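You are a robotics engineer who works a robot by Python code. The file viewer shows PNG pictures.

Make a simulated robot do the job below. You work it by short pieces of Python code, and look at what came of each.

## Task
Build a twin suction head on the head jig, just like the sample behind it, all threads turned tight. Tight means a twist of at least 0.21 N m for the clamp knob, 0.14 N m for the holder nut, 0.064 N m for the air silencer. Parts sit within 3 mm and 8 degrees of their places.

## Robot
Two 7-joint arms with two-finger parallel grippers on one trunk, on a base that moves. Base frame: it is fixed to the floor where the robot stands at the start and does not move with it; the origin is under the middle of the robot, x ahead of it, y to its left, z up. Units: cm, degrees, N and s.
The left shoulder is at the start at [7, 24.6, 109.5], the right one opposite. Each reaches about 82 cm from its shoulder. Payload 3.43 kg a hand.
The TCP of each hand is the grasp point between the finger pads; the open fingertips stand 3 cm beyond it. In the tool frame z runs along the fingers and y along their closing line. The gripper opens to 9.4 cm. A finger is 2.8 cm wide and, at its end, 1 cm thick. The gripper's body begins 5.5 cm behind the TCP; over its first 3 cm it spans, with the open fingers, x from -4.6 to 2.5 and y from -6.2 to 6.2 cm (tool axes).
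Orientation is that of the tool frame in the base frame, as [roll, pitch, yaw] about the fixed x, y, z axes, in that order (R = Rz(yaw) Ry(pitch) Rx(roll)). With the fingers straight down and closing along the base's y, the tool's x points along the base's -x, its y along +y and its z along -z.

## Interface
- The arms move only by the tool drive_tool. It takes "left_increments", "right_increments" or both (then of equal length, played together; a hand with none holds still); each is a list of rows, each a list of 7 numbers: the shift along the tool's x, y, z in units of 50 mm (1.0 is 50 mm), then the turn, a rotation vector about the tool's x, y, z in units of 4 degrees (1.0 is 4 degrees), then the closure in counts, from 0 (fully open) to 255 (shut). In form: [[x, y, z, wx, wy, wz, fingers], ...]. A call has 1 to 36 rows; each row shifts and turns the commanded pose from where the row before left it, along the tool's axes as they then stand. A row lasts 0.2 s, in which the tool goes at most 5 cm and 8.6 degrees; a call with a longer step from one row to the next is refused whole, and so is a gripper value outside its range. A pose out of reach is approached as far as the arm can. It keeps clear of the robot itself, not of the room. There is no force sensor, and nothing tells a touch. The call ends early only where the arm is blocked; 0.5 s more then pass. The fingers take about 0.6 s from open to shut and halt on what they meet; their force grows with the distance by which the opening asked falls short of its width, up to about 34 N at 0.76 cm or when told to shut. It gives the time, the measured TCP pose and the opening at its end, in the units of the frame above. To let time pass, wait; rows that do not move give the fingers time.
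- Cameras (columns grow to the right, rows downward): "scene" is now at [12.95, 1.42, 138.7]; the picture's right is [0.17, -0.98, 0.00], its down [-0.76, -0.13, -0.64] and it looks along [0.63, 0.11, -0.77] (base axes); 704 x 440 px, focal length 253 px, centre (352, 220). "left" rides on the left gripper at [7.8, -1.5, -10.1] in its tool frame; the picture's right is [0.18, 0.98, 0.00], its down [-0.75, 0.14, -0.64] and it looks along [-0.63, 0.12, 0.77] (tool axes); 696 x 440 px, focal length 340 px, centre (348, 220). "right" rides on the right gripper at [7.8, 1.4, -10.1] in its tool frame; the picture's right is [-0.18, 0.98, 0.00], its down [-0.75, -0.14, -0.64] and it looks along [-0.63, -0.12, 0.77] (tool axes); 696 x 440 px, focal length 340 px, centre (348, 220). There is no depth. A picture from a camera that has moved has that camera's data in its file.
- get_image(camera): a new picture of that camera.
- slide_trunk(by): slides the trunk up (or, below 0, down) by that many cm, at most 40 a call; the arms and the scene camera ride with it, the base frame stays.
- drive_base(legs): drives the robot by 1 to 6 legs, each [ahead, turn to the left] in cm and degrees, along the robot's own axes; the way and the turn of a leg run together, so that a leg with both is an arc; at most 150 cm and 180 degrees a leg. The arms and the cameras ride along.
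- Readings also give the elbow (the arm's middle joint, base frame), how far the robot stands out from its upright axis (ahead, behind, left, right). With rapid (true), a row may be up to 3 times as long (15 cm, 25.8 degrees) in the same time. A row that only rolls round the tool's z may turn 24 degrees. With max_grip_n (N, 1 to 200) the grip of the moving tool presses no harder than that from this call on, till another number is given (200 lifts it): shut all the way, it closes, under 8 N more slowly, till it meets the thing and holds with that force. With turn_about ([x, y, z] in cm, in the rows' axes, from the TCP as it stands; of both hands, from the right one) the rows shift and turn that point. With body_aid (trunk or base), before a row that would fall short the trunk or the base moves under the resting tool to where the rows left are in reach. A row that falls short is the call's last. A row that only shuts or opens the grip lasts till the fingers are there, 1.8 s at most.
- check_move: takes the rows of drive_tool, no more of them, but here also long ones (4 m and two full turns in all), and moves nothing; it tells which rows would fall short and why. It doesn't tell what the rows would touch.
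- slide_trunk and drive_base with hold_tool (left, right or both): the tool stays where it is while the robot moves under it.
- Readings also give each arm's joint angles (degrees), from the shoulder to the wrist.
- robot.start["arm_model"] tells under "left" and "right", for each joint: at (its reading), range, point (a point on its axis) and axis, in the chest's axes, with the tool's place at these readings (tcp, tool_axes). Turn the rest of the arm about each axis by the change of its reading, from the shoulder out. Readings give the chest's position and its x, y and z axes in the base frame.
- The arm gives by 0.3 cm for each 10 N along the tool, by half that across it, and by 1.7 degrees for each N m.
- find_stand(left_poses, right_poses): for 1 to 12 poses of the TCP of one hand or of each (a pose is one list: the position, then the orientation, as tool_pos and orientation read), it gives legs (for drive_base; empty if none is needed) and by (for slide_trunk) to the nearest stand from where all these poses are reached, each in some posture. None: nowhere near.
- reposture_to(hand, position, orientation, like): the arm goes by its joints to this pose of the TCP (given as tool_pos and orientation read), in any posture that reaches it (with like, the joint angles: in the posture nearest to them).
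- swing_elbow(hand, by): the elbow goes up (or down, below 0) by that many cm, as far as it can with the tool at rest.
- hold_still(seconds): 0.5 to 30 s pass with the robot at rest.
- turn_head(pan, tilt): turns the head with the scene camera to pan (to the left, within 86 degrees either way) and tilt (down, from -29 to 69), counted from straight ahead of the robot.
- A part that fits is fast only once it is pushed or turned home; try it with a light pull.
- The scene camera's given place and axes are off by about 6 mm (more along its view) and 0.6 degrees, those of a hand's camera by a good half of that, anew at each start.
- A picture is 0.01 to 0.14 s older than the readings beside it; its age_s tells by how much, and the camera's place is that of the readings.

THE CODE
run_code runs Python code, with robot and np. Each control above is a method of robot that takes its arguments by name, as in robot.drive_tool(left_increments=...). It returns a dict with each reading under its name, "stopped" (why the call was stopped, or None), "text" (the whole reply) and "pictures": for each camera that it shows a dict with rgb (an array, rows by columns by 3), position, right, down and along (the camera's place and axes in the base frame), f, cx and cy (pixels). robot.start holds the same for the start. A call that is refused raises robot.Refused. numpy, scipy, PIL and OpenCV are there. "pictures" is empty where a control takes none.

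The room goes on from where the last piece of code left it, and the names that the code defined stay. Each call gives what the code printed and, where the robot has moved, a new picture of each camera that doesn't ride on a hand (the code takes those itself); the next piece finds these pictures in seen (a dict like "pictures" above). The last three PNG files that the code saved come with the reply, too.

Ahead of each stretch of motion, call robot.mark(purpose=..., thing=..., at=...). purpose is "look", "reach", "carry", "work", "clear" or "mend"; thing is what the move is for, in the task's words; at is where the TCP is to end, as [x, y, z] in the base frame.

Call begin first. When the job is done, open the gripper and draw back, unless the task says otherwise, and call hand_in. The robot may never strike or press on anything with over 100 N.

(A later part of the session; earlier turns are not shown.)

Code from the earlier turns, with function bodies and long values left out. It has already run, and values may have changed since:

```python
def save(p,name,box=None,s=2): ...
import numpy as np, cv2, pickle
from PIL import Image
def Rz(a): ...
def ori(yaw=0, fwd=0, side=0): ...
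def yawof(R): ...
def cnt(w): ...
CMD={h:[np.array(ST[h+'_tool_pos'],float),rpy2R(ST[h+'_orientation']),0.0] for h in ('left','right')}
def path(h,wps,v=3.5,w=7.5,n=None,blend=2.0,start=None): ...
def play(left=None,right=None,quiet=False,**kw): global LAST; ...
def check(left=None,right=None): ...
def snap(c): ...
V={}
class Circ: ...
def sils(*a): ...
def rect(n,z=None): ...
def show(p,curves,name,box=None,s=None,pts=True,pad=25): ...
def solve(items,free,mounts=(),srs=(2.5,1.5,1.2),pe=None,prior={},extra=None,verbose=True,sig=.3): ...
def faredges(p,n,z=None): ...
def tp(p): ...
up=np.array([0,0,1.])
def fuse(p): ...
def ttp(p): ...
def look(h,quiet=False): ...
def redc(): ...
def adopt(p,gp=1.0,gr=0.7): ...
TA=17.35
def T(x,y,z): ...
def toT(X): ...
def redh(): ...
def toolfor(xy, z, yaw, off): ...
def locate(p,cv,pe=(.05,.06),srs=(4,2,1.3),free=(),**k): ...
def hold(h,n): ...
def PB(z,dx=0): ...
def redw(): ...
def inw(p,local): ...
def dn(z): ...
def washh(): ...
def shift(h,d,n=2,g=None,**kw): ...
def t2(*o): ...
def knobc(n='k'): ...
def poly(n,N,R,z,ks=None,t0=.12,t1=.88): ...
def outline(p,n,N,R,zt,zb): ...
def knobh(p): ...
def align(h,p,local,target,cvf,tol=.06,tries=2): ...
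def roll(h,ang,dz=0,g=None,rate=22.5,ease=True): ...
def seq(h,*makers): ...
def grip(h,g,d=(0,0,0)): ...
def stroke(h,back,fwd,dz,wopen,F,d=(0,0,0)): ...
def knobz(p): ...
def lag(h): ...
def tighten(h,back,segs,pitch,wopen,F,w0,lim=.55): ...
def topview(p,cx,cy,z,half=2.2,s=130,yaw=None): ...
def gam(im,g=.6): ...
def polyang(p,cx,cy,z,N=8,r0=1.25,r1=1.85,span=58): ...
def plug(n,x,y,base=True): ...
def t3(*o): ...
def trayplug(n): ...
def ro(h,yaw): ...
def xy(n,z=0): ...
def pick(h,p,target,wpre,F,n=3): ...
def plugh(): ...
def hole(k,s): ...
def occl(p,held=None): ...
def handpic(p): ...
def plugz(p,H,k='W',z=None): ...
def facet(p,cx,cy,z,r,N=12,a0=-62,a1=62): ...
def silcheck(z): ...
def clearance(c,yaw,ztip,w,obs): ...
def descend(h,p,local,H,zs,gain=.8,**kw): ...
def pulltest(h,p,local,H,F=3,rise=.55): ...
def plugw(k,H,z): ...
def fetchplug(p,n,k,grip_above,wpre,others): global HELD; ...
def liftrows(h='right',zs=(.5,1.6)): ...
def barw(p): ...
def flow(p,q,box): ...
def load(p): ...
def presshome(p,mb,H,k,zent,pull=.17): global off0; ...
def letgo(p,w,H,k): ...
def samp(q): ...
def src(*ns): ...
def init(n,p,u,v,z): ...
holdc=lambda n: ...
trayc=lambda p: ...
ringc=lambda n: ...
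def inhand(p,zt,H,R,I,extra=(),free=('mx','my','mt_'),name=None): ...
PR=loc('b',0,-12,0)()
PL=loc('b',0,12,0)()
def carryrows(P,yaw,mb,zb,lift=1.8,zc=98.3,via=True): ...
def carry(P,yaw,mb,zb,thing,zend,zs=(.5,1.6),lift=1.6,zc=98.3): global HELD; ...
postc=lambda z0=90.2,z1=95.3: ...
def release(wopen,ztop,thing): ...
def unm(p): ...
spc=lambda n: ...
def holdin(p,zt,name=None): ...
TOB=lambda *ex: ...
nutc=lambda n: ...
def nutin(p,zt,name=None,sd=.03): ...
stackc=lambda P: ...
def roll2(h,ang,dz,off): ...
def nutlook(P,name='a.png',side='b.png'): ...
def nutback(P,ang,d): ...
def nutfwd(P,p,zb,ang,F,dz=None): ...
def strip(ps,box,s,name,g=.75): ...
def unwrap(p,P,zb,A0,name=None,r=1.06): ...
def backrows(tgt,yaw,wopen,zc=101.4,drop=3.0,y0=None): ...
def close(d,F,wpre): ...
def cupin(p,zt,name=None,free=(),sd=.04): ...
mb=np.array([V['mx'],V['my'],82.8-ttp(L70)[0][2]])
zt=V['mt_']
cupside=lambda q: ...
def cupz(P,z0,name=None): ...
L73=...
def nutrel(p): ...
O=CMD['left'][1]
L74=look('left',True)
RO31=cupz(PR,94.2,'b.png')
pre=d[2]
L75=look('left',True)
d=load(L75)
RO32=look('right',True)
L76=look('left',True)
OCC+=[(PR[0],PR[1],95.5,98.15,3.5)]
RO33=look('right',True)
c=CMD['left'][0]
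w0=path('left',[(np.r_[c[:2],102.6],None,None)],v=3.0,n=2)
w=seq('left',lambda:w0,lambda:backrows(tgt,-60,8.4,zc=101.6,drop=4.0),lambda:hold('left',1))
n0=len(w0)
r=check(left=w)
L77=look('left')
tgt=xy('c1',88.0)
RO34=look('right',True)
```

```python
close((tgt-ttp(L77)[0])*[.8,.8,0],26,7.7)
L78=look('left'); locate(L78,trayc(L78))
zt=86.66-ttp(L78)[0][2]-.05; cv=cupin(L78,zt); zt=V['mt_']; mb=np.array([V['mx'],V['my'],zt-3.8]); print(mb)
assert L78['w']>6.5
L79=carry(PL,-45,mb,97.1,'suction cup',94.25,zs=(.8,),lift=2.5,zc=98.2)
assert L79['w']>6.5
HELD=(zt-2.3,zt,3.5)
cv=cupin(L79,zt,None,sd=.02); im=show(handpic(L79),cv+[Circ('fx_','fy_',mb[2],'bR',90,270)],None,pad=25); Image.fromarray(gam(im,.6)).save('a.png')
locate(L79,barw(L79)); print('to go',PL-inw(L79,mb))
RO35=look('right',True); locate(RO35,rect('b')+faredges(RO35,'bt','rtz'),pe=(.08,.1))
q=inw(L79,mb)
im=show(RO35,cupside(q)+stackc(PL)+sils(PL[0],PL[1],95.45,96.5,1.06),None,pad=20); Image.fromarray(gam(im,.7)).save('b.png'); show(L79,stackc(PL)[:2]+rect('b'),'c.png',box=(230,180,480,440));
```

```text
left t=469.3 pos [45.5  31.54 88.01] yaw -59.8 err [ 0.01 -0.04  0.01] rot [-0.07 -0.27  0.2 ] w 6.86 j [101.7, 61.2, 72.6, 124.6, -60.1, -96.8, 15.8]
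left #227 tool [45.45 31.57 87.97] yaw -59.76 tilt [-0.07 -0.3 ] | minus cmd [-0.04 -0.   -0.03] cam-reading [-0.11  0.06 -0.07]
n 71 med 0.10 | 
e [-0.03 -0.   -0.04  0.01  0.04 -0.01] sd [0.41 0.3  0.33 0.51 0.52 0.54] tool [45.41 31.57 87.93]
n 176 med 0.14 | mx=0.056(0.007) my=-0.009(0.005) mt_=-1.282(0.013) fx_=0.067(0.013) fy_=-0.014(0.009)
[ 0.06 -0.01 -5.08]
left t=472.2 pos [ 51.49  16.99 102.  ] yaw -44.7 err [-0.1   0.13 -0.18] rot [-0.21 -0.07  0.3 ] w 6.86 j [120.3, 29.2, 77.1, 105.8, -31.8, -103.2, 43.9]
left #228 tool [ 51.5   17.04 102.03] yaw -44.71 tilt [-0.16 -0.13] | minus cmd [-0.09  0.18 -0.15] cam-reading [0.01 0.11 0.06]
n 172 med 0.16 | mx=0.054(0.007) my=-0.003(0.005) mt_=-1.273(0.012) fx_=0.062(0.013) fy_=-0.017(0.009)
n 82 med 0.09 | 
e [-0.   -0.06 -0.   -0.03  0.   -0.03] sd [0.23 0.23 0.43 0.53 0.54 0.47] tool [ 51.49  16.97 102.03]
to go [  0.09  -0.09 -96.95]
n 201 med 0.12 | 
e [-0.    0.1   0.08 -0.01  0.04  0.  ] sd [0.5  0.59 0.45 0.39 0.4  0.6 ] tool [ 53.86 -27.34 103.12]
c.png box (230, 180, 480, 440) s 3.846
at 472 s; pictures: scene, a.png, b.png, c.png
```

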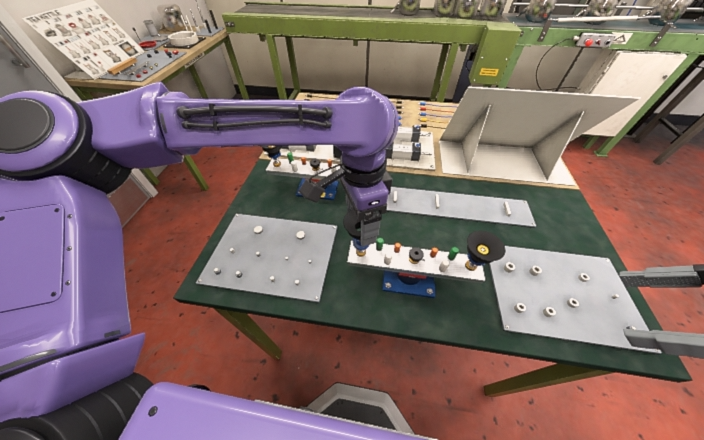

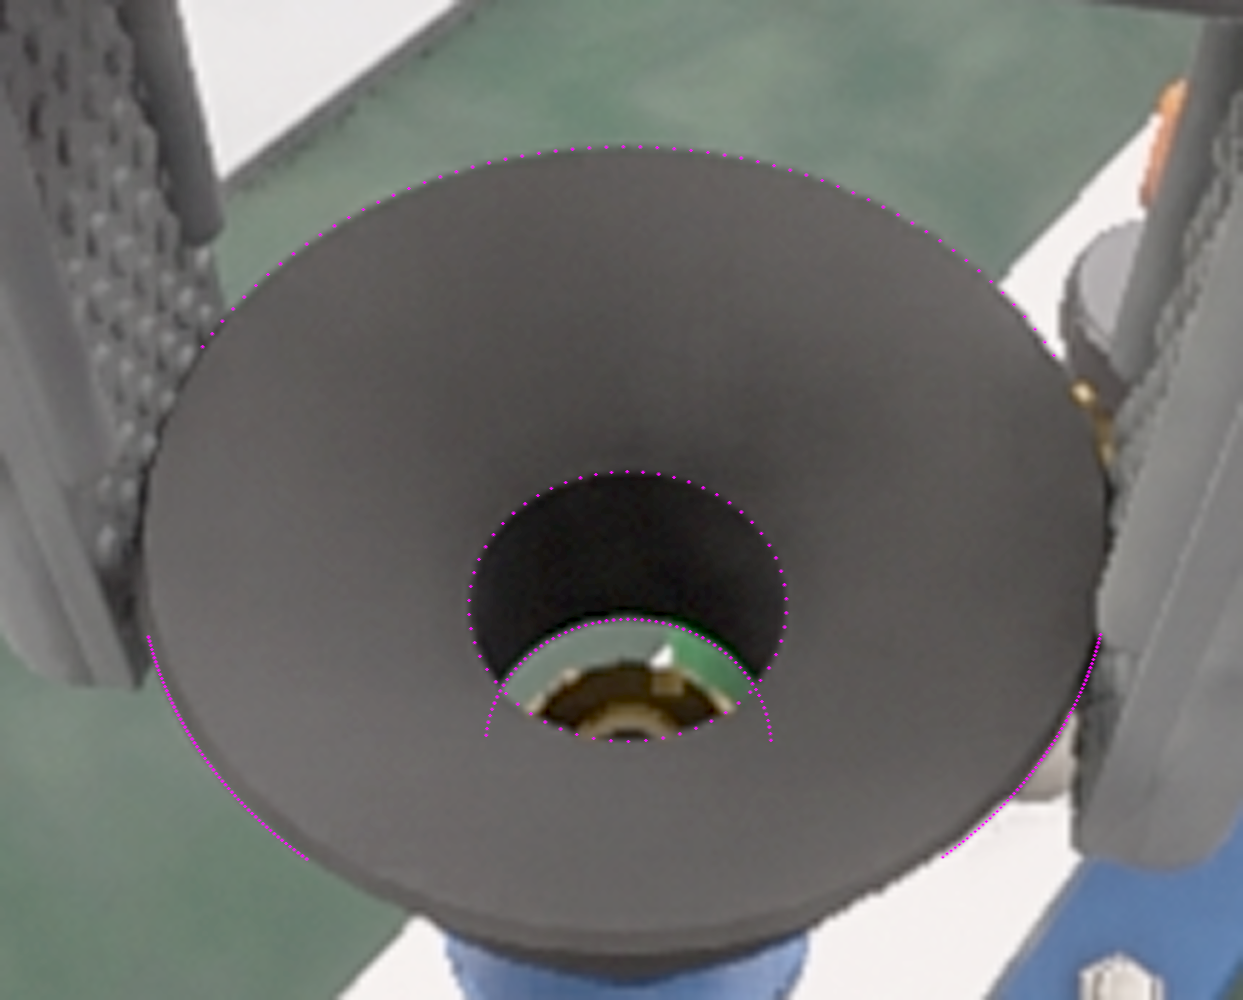

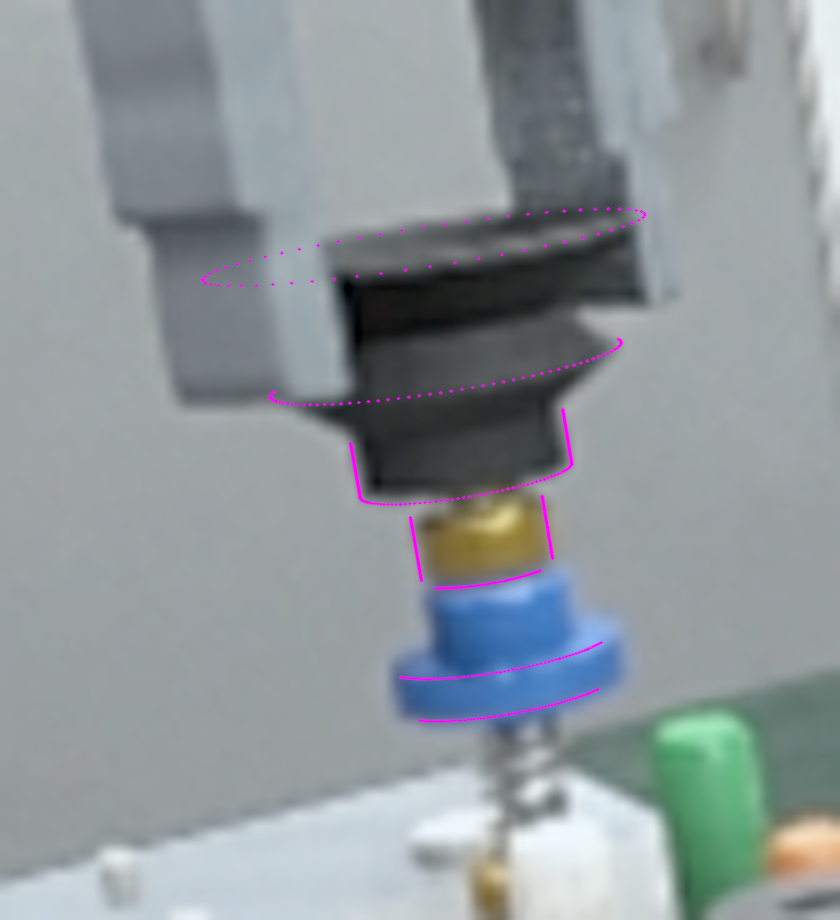

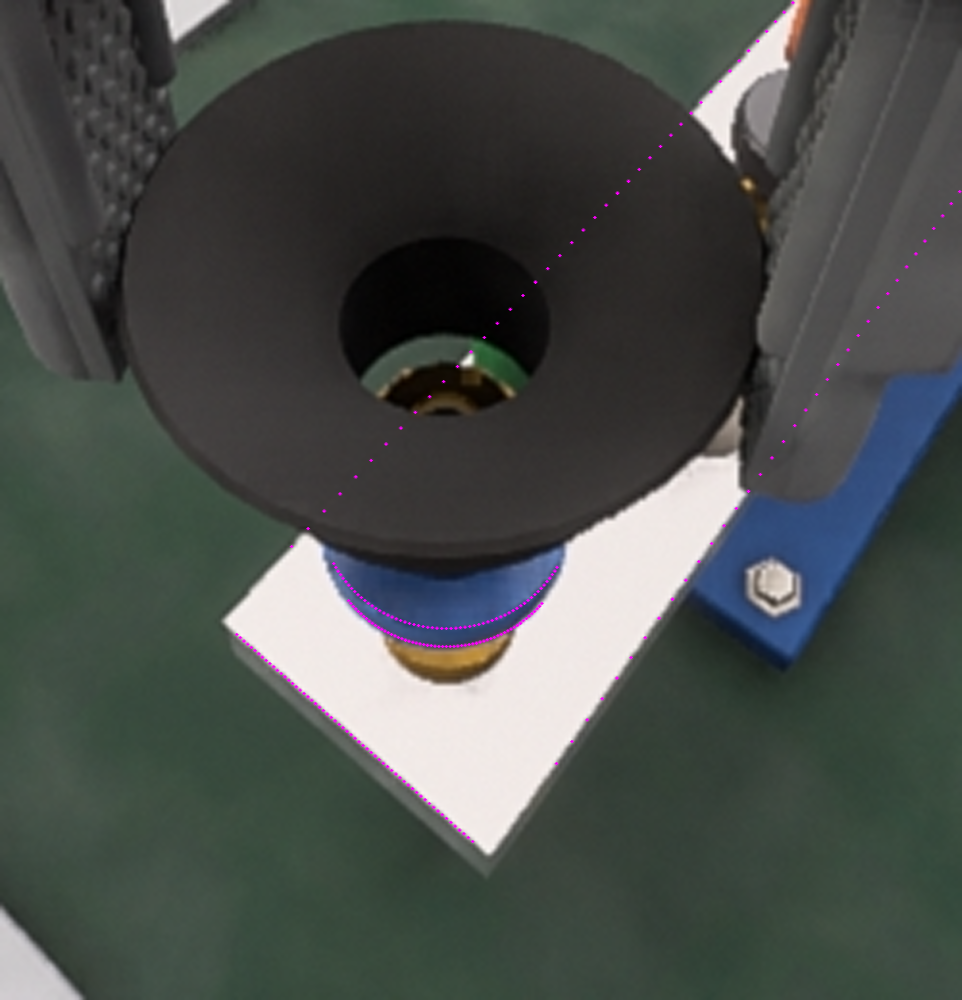

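```python
off0=ttp(L79)[0]-CMD['left'][0]
L80=descend('left',L79,mb,PL,(96.9,96.7,96.35,96.0,95.7),gain=.8); d=load(L80)
assert d[2]<.3
off0[2]+=d[2]*.5
robot.mark(purpose='work',thing='suction cup',at=[float(PL[0]),float(PL[1]),float(94.25-mb[2])])
L81=descend('left',L80,mb,PL,(95.55,95.3,95.0,94.7,94.4,94.15,93.9,93.7,93.52,93.52),gain=.7,max_grip_n=200); d=load(L81)
q=handpic(L81); V.update(mx=0.,my=0.,mt_=zt)
rimc=[Circ('mx','my','mt_',3.5,120,240),Circ('mx','my',lambda:V['mt_']-.1,3.5,35,70),Circ('mx','my',lambda:V['mt_']-.1,3.5,-70,-35)]
solve([(q,c) for c in rimc],['mx','my','mt_'],srs=(4,2,1.3))
RO36=cupz(PL,94.25,'b.png'); strip([L74,L81],(310,230,385,300),10,'a.png')
```

```text
e [ 0.03  0.02 -0.03  0.03 -0.   -0.03] sd [0.22 0.22 0.42 0.54 0.54 0.48] tool [ 51.57  16.76 100.84]
aim 95.7 is 95.75 off [-0.01 -0.12] w 6.86
   load N [ 1. -9.  2.]
e [ 0.04 -0.05 -0.04  0.    0.   -0.05] sd [0.21 0.21 0.41 0.54 0.55 0.49] tool [51.64 16.85 99.26]
aim 93.52 is 94.18 off [ 0.1  -0.01] w 6.86
   load N [ 5. -9. 23.]
n 112 med 0.18 | mx=0.059(0.008) my=0.004(0.005) mt_=-1.281(0.015)
e [ 0.05  0.03  0.04  0.03  0.03 -0.04] sd [0.51 0.57 0.45 0.38 0.39 0.61] tool [ 53.75 -27.43 103.17]
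n 29 med 0.19 | cz_=94.233(0.017)
at 476 s; pictures: scene, b.png, a.png
```

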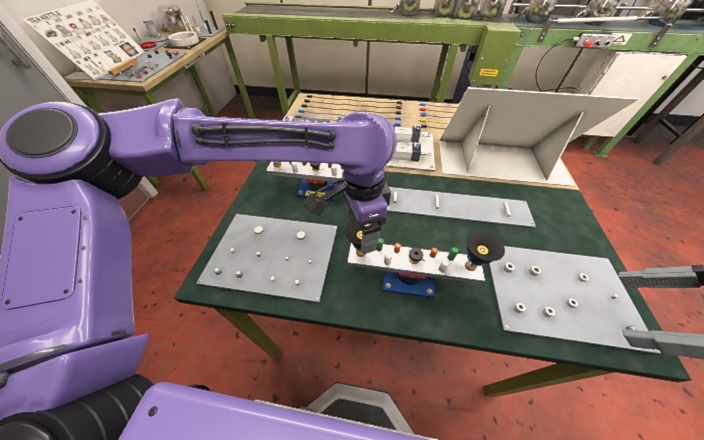

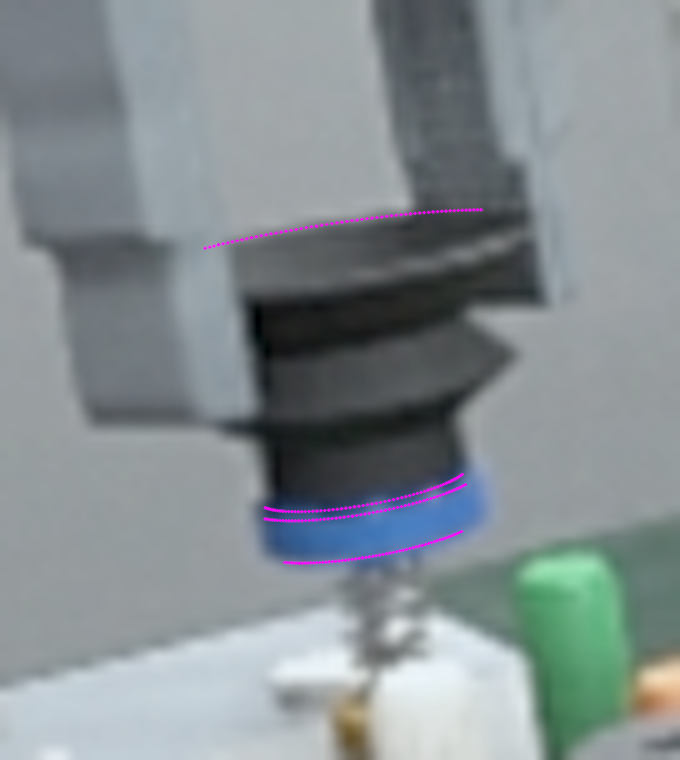

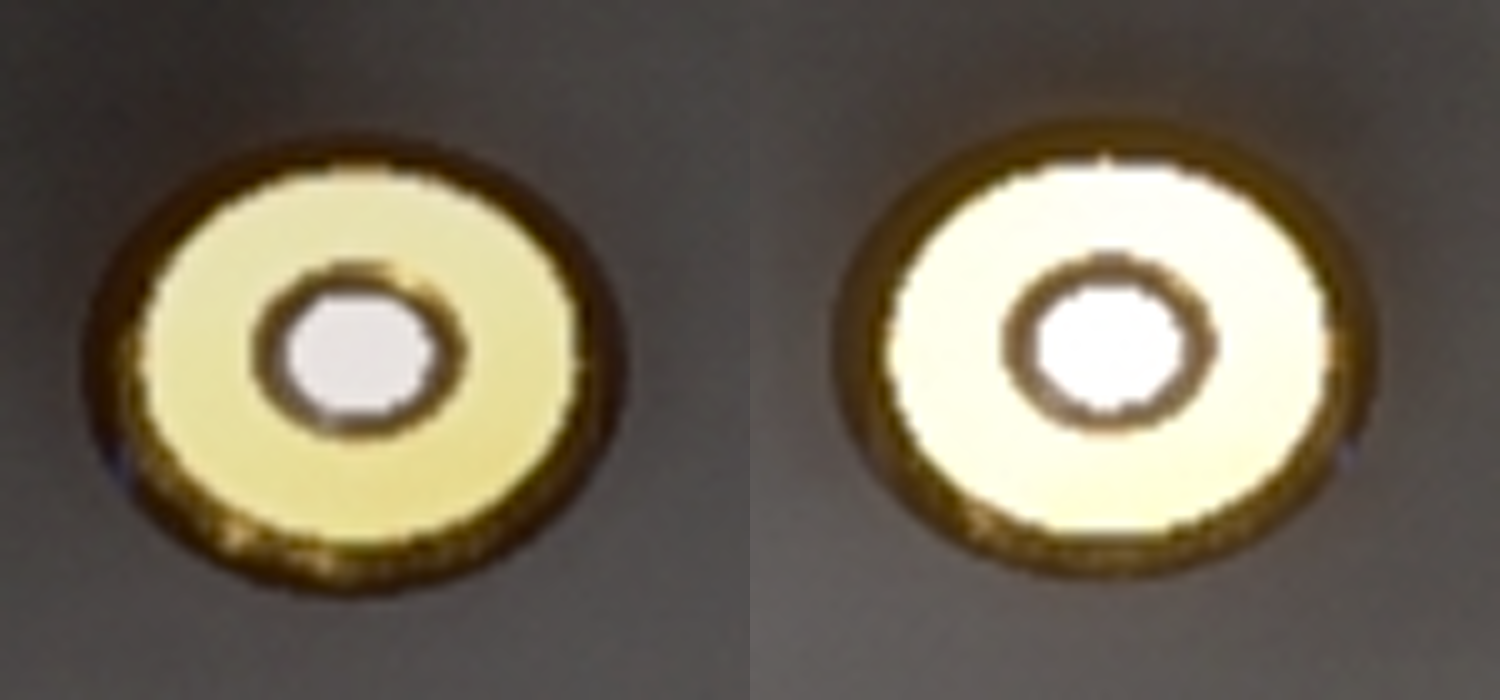

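```python
c=CMD['left'][0].copy(); O=CMD['left'][1]; pre=d[2]; print(pre)
play(left=[(c+z*up,O,255) for z in (pre*.5,pre,pre+.18)],quiet=True)
L82=look('left',True); locate(L82,barw(L82),verbose=False,srs=(3,1.3)); d=load(L82); n81,n82=nutrel(L81),nutrel(L82); print(inw(L82,mb),'nut in hand',n81,n82)
RO37=look('right',True)
if n81-n82<.06:
    robot.mark(purpose='clear',thing='suction cup',at=[float(PL[0]),float(PL[1]),103.0])
    play(left=grip('left',cnt(8.4))*2,quiet=True)
    L83=look('left',True); HELD=None; OCC+=[(PL[0],PL[1],95.5,98.15,3.5)]
    locate(L83,barw(L83),verbose=False,srs=(3,1.3)); print('spring back: seen',ttp(L83)[0]-ttp(L82)[0],'read',tp(L83)[0]-tp(L82)[0])
    for p in (L82,L83):
        q=handpic(p); V.update(mx=0.,my=0.,mt_=zt); solve([(q,c) for c in rimc],['mx','my','mt_'],srs=(4,2,1.3))
    strip([L81,L82,L83],(310,230,385,300),7,'a.png')
```

```text
0.6897945681203268
e [ 0.   -0.03 -0.01 -0.01  0.01 -0.02] sd [0.21 0.21 0.4  0.54 0.55 0.48] tool [51.65 16.86 99.29]
   load N [ 6. -8. -5.]
[51.71 16.81 94.21] nut in hand -2.752 -2.759
e [ 0.01  0.03 -0.03  0.03  0.01 -0.  ] sd [0.21 0.21 0.4  0.54 0.55 0.49] tool [51.59 16.8  99.38]
spring back: seen [-0.06 -0.06  0.09] read [-0.07 -0.13  0.11]
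n 111 med 0.19 | mx=0.058(0.008) my=0.001(0.005) mt_=-1.279(0.015)
n 132 med 0.19 | mx=0.054(0.008) my=0.079(0.005) mt_=-1.355(0.015)
at 477 s; pictures: scene, a.png
```

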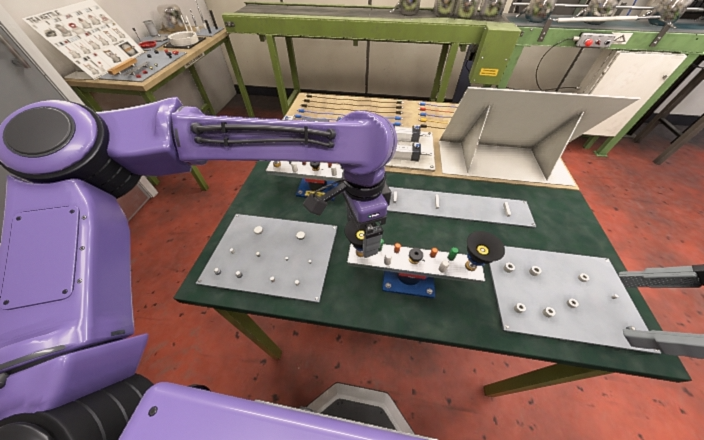

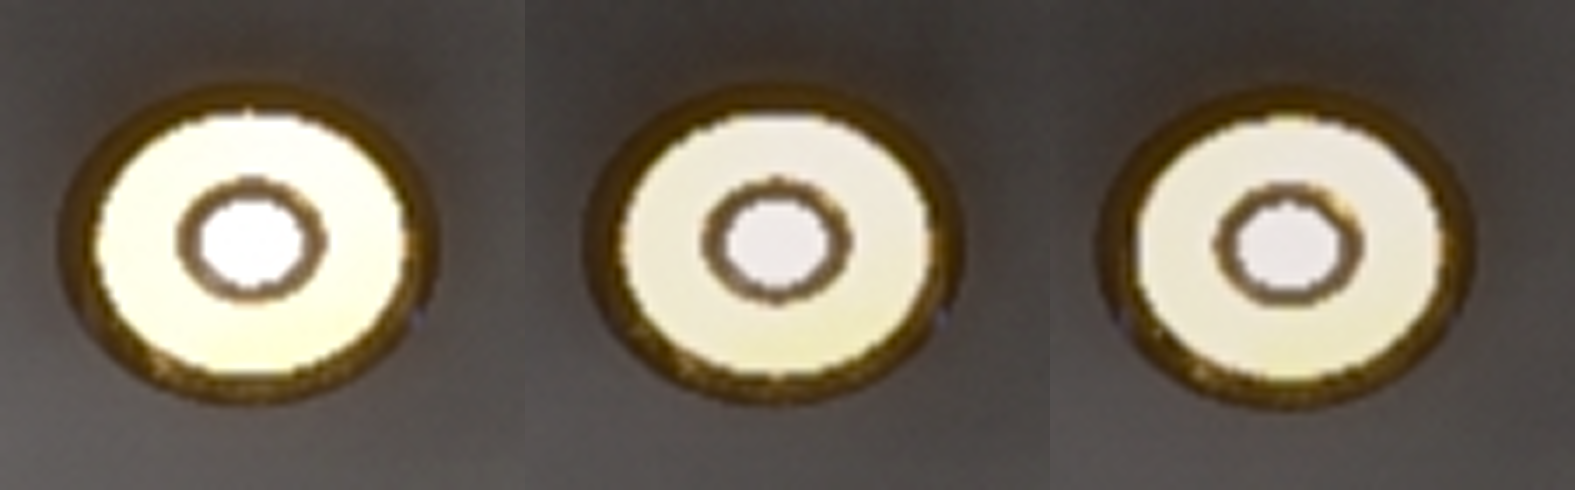

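```python
def conc(p,z0):
    q=handpic(p); V.update(mx=0.,my=0.,mt_=z0); solve([(q,c) for c in rimc],['mx','my','mt_'],srs=(4,2,1.3),verbose=False)
    V.update(nx_=V['mx'],ny_=V['my']); z=V['mt_']-1.47
    solve([(q,Circ('nx_','ny_',z,'nr_')),(q,Circ('nx_','ny_',z,.473))],['nx_','ny_','nr_'],srs=(3,1.5,1.2),verbose=False)
    return np.round([V['nx_']-V['mx'],V['ny_']-V['my']],3)
V['nr_']=.97
for n,p in dict(R_6N=L73,R_press=L74,R_pull=L75,R_free=L76,L_press=L81,L_pull=L82,L_free=L83).items(): print(n,conc(p,-1.35))
```

```text
R_6N [ 0.   -0.04]
R_press [-0.   -0.03]
R_pull [-0.01 -0.04]
R_free [-0.   -0.03]
L_press [-0.06 -0.05]
L_pull [-0.06 -0.05]
L_free [-0.06 -0.04]
at 477 s; pictures: none, as the robot has not moved
```

```python
robot.mark(purpose='work',thing='suction cup',at=[float(x) for x in ttp(L83)[0]])
c=CMD['left'][0]+Rz(-45)@[0,.07,0]; O=CMD['left'][1]
play(left=[(c,O,cnt(7.6)),(c,O,255),(c+.11*up,O,255),(c+.22*up,O,255)],quiet=True)
L84=look('left',True); print('w',L84['w'],'cup on nut',conc(L84,-1.35),'rim in hand',V['mx'],V['my'],V['mt_']); z84=V['mt_']; RO38=look('right',True)
print('cup px',flow(RO37,RO38,(262,215,295,245)),'bar px',flow(RO37,RO38,(335,310,400,345)))
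strip([L83,L84],(310,230,385,300),10,'a.png')
```

```text
w 6.85 cup on nut [-0.16 -0.03] rim in hand 0.1414076889629071 -0.001904859769051741 -1.3816660598505812
cup px [ 0.15 -1.41] bar px [0.61 0.31]
at 479 s; pictures: scene, a.png
```

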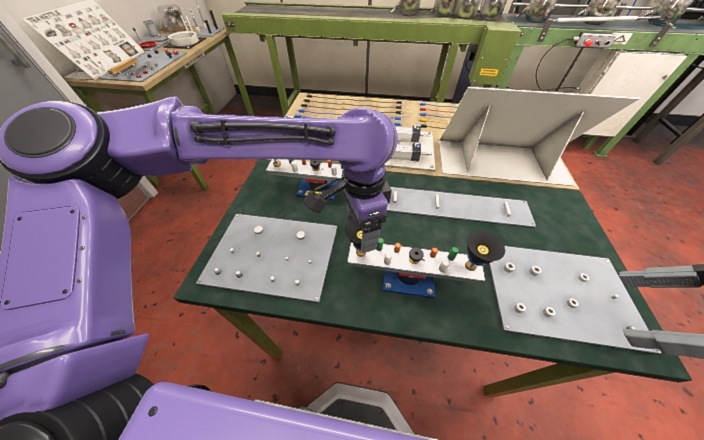

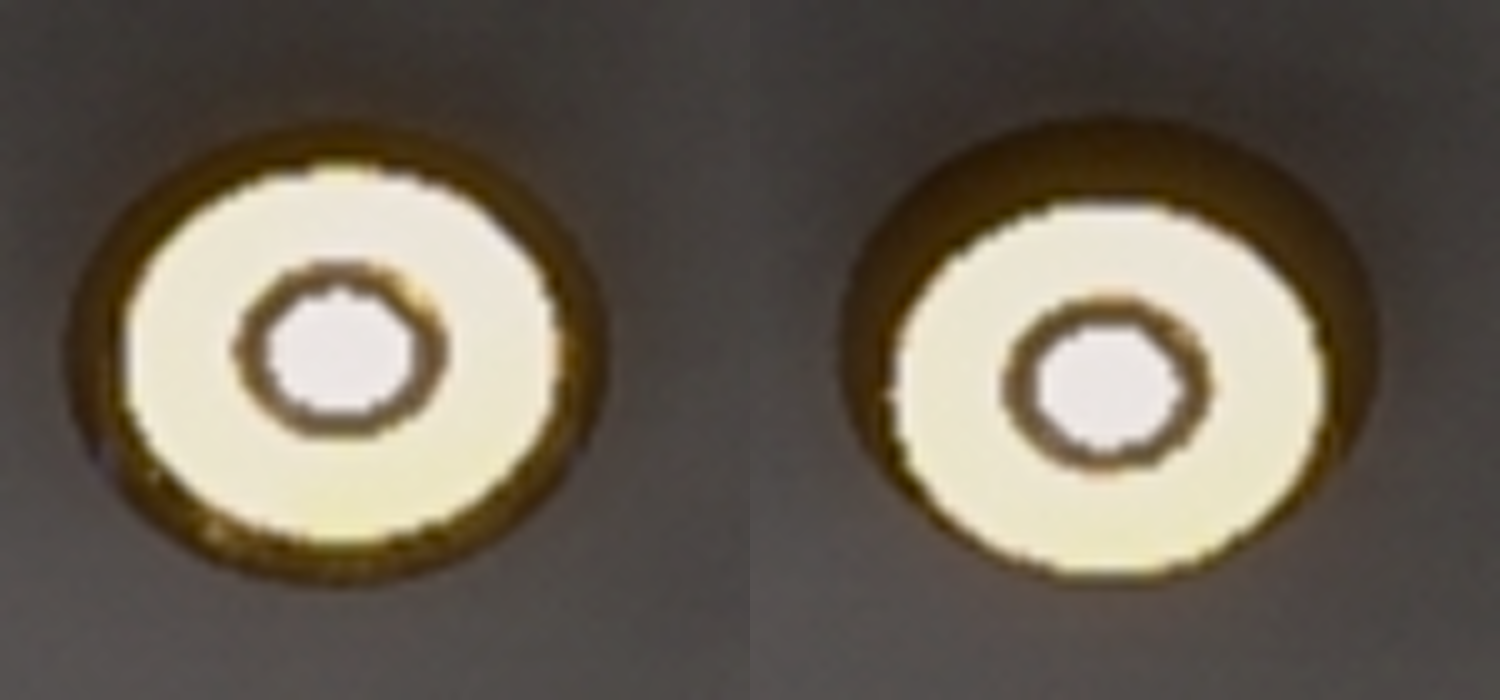

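```python
zt=z84; HELD=(zt-2.3,zt,3.5); OCC[:]=[o for o in OCC if not (o[4]==3.5 and abs(o[0]-PL[0])<.1)]
locate(L84,barw(L84),verbose=False,srs=(3,1.3))
for n,p in dict(L79=L79,L80=L80,L81=L81,L82=L82,L83=L83,L84=L84).items(): print(n,'cmd',p['cmd'][0],'tool-cmd',ttp(p)[0]-p['cmd'][0])
c=CMD['left'][0].copy(); O=CMD['left'][1]
robot.mark(purpose='mend',thing='suction cup',at=[float(c[0]),float(c[1]),float(c[2]+2.5)])
play(left=[(c+z*up,O,255) for z in (.4,1.1,1.9,2.5)],quiet=True)
L85=look('left'); cv=cupin(L85,zt,None,sd=.03); zt=V['mt_']; tilt=np.array([V['fx_']-V['mx']-.01,V['fy_']-V['my']+.01])/1.54
mb=np.array([V['mx']+3.8*tilt[0],V['my']+3.8*tilt[1],zt-3.8]); print('mb',mb,'tilt deg',np.degrees(tilt))
im=show(handpic(L85),cv+[Circ(mb[0],mb[1],mb[2],'bR',90,270)],None,pad=25); Image.fromarray(gam(im,.6)).save('a.png')
locate(L85,barw(L85)); print('to go',PL-inw(L85,mb))
RO39=look('right',True); locate(RO39,rect('b')+faredges(RO39,'bt','rtz'),pe=(.08,.1),verbose=False); q=inw(L85,mb)
im=show(RO39,cupside(q)+stackc(PL)+sils(PL[0],PL[1],95.45,96.5,1.06),None,pad=20); Image.fromarray(gam(im,.7)).save('b.png')
```

```text
e [-0.04 -0.05 -0.04 -0.    0.04 -0.05] sd [0.21 0.22 0.41 0.54 0.54 0.49] tool [51.62 16.88 99.7 ]
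L79 cmd [ 51.59  16.86 102.18] tool-cmd [-0.1   0.11 -0.15]
L80 cmd [ 51.66  16.79 100.94] tool-cmd [-0.08 -0.03 -0.1 ]
L81 cmd [51.66 16.87 98.7 ] tool-cmd [-0.02 -0.02  0.56]
L82 cmd [51.66 16.87 99.57] tool-cmd [-0.01 -0.01 -0.28]
L83 cmd [51.66 16.87 99.57] tool-cmd [-0.07 -0.07 -0.19]
L84 cmd [51.71 16.92 99.79] tool-cmd [-0.1  -0.04 -0.1 ]
left #238 tool [ 51.69  16.89 102.11] yaw -44.73 tilt [-0.03 -0.25] | minus cmd [-0.02 -0.03 -0.18] cam-reading [-0.17 -0.03 -0.06]
n 176 med 0.16 | mx=0.141(0.008) my=-0.005(0.005) mt_=-1.382(0.013) fx_=0.143(0.013) fy_=-0.015(0.009)
mb [ 0.12 -0.01 -5.18] tilt deg [-0.29 -0.03]
n 83 med 0.07 | 
e [-0.02 -0.07 -0.01 -0.03  0.02 -0.04] sd [0.23 0.23 0.43 0.53 0.54 0.47] tool [ 51.66  16.82 102.1 ]
to go [ -0.14   0.09 -96.92]
e [ 0.05  0.08  0.01 -0.03  0.07 -0.07] sd [0.51 0.61 0.46 0.39 0.42 0.6 ] tool [ 53.85 -27.38 103.12]
at 480 s; pictures: scene, a.png, b.png
```

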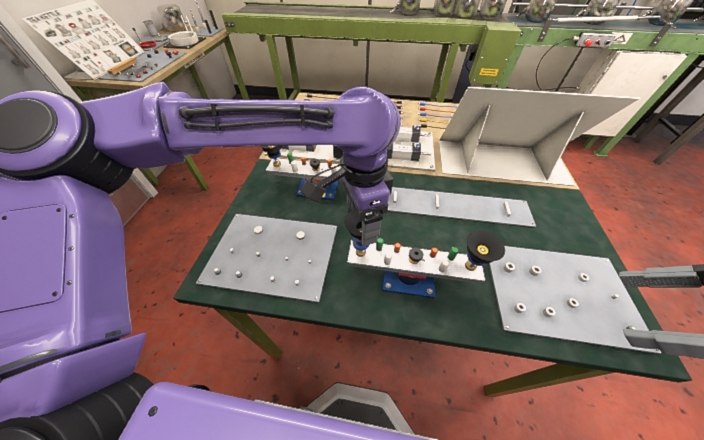

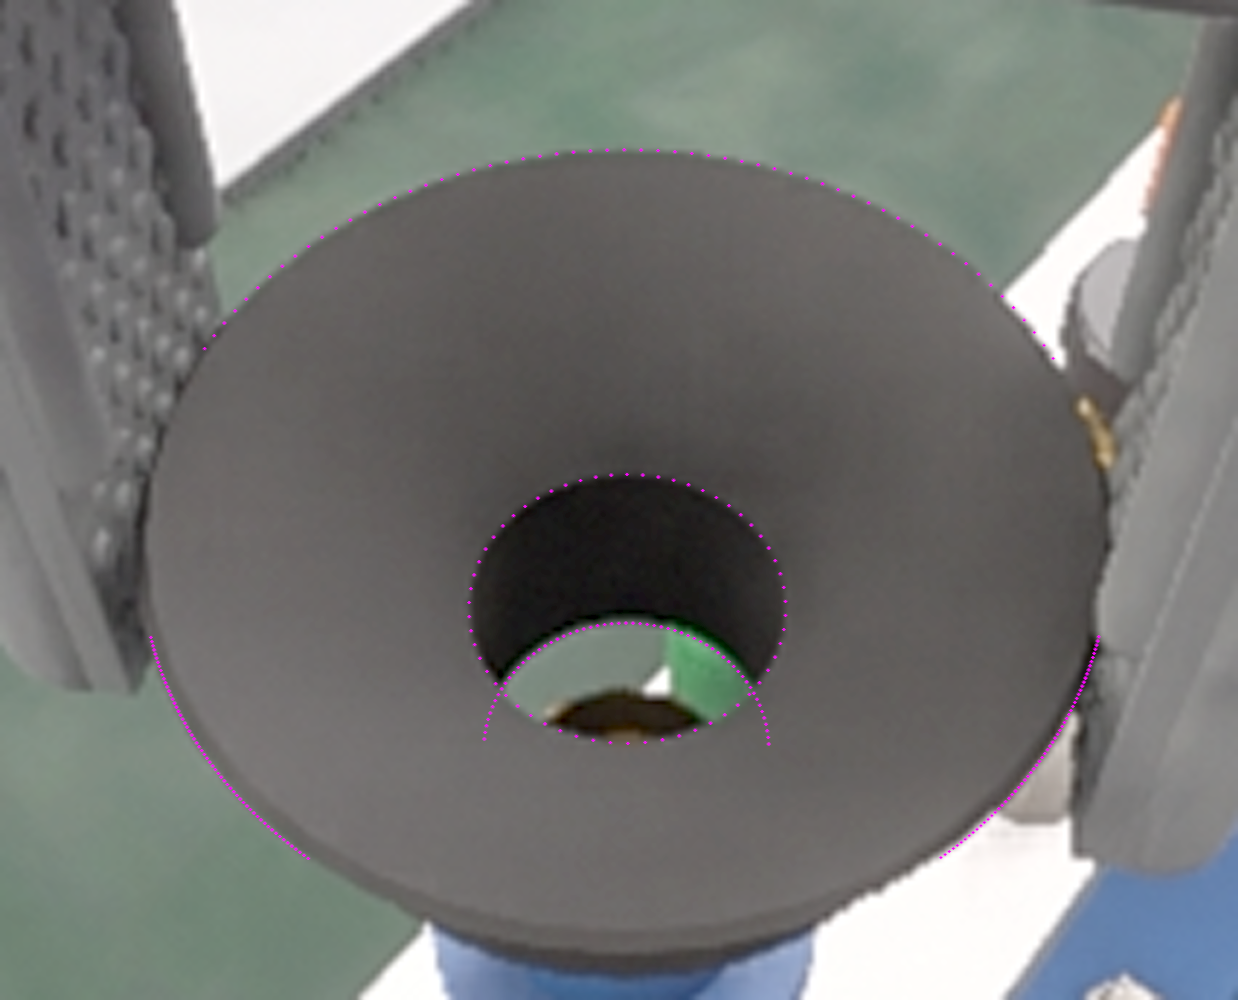

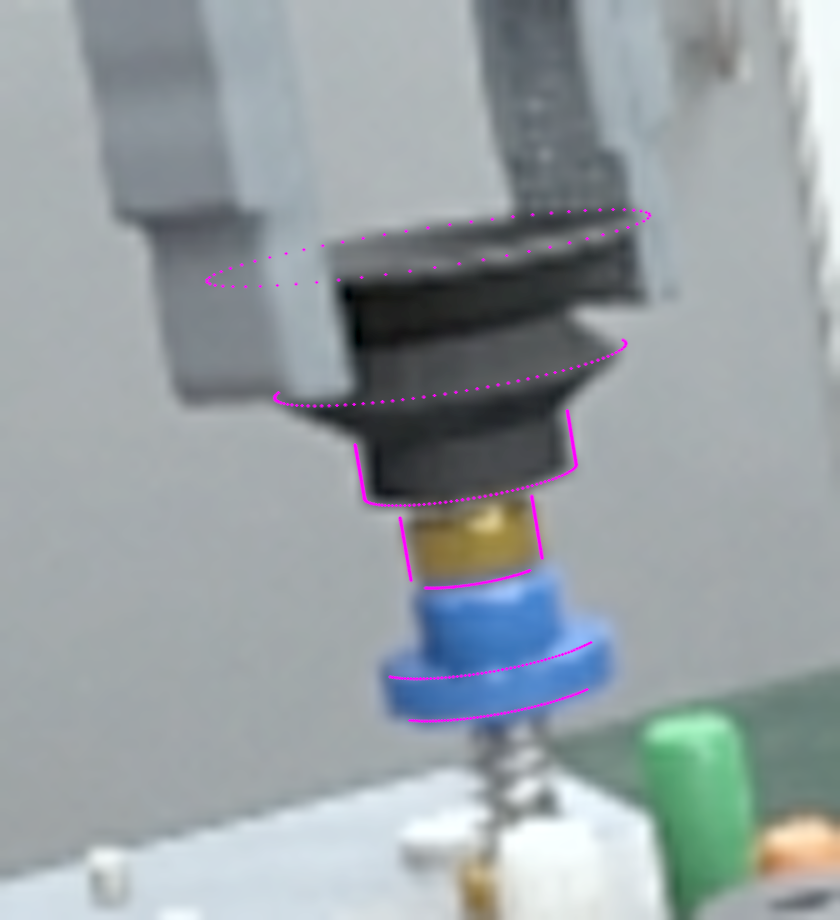

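```python
mb[0]=.135
off0=np.array([-.07,-.03,-.145])
L86=descend('left',L85,mb,PL,(96.85,96.65,96.35,96.0,95.7),gain=.85); d=load(L86)
assert d[2]<.3
robot.mark(purpose='work',thing='suction cup',at=[float(PL[0]),float(PL[1]),float(94.23-mb[2])])
L87=descend('left',L86,mb,PL,(95.55,95.3,95.0,94.7,94.4,94.15,93.9,93.65,93.45,93.45,93.45),gain=.7,max_grip_n=200); d=load(L87)
print('pressed',conc(L87,zt),V['mt_']); RO40=cupz(PL,94.25)
c=CMD['left'][0].copy(); O=CMD['left'][1]; zs=(ttp(L87)[0][2]+94.23-mb[2])/2; top=zs+.145+.16; print('seat tool z',zs,'pull cmd',top)
play(left=[(np.r_[c[:2],z],O,255) for z in ((c[2]+top-.16)/2,top-.16,top)],quiet=True)
L88=look('left',True); locate(L88,barw(L88),verbose=False,srs=(3,1.3)); d=load(L88); print('pulled',conc(L88,zt),V['mt_'],inw(L88,mb))
RO41=look('right',True); print('cup px',flow(RO40,RO41,(262,215,295,245)),'bar px',flow(RO40,RO41,(335,310,400,345)))
strip([L87,L88],(310,230,385,300),10,'a.png')
```

```text
e [-0.01 -0.06  0.01 -0.03  0.   -0.  ] sd [0.22 0.23 0.42 0.54 0.54 0.48] tool [ 51.51  17.01 100.92]
aim 95.7 is 95.74 off [0.01 0.09] w 6.85
   load N [-0.  2. -0.]
e [-0.    0.01 -0.03  0.02  0.01 -0.02] sd [0.21 0.21 0.4  0.54 0.55 0.49] tool [51.58 16.9  99.38]
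aim 93.45 is 94.2 off [ 0.09 -0.03] w 6.85
   load N [ 5. -1. 25.]
pressed [-0.06 -0.04] -1.3939503722779942
e [ 0.05  0.04  0.02 -0.02  0.07 -0.07] sd [0.5  0.56 0.45 0.38 0.38 0.6 ] tool [ 53.77 -27.4  103.15]
n 30 med 0.15 | cz_=94.224(0.017)
seat tool z 99.39694261588689 pull cmd 99.70194261588688
e [ 0.   -0.01 -0.04  0.02  0.02 -0.05] sd [0.21 0.21 0.4  0.54 0.55 0.49] tool [51.6  16.92 99.39]
   load N [ 6.  0. -6.]
pulled [-0.06 -0.04] -1.3824548304182749 [51.71 16.8  94.2 ]
cup px [-0.9   0.06] bar px [-1.04  0.24]
at 485 s; pictures: scene, a.png
```

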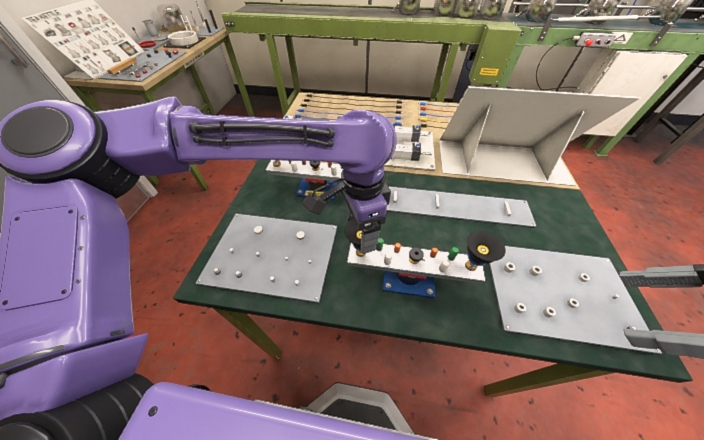

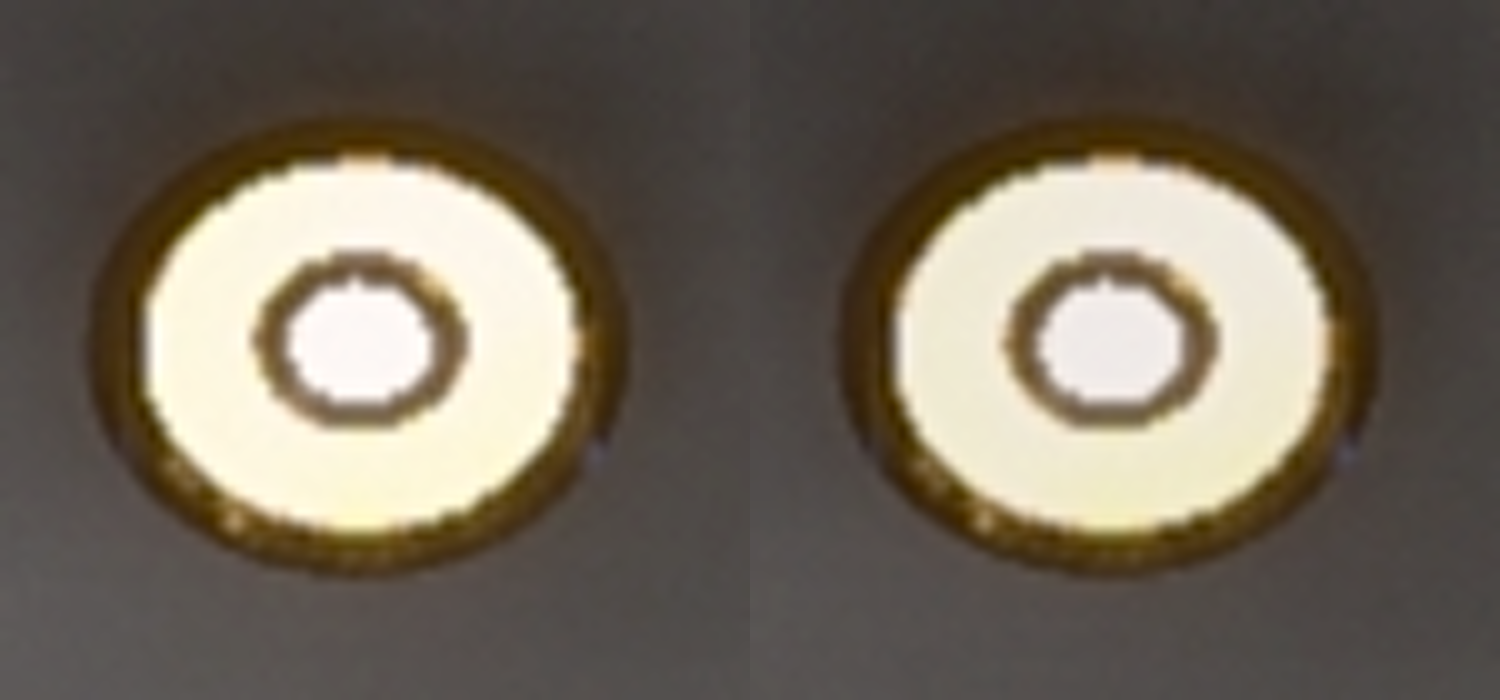

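```python
Rf=ori(TA-62,30); camf=T(-14,38,110); Pf=camf-Rf@np.array([7.8,-1.5,-10.1]); print(toT(Pf))
robot.mark(purpose='clear',thing='suction cup',at=[float(x) for x in Pf])
play(left=grip('left',cnt(8.5))*2,quiet=True)
L89=look('left',True); HELD=None; OCC+=[(PL[0],PL[1],95.5,98.15,3.5)]
locate(L89,barw(L89),verbose=False,srs=(3,1.3)); print('spring back: seen',ttp(L89)[0]-ttp(L88)[0],'read',tp(L89)[0]-tp(L88)[0]); print('free',conc(L89,zt-.15),V['mx'],V['my'],V['mt_'])
c=CMD['left'][0]
wf=path('left',[(c+4*up,None,None),(Pf,Rf,0)],v=3.4,blend=1.0); print(np.round([toT(q[0]) for q in wf],1)); r=check(left=wf)
```

```text
[ -7.13  28.28 105.15]
e [ 0.03 -0.02 -0.02  0.   -0.01 -0.02] sd [0.21 0.22 0.4  0.54 0.54 0.49] tool [51.55 16.89 99.66]
spring back: seen [-0.05 -0.03  0.27] read [-0.09 -0.02  0.25]
free [-0.06 -0.04] 0.12933576624290571 0.05181962221421483 -1.6674191784713828
[[  0.   12.1 100.7]
 [ -0.   12.2 103.1]
 [ -1.   14.3 103.9]
 [ -2.2  17.  104.1]
 [ -3.4  19.7 104.4]
 [ -4.6  22.5 104.6]
 [ -5.8  25.2 104.9]
 [ -6.7  27.3 105.1]
 [ -7.1  28.3 105.2]]
every row is in reach
at 486 s; pictures: scene
```

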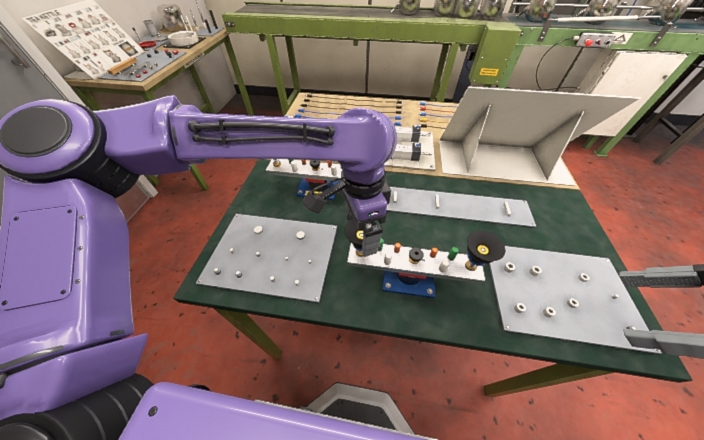

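```python
play(left=wf)
LF=look('left'); RF=look('right',True); SF=snap('scene')
save(LF,'a.png',s=2.5); save(RF,'b.png',box=(240,170,440,370),s=6); save(SF,'c.png',box=(240,120,540,310),s=6)
```

```text
left t=487.9 pos [ 39.78  30.23 105.09] yaw -44.6 err [-0.16  0.   -0.06] rot [-0.08 -0.2   0.1 ] w 9.38 j [120.9, 89.0, 86.1, 140.3, -38.0, -91.1, 20.6]
left #246 tool [ 39.8   30.2  105.04] yaw -44.63 tilt [-21.16 -21.53] | minus cmd [-0.14 -0.03 -0.11] cam-reading [ 0.03 -0.06 -0.1 ]
at 488 s; pictures: scene, a.png, b.png, c.png
```

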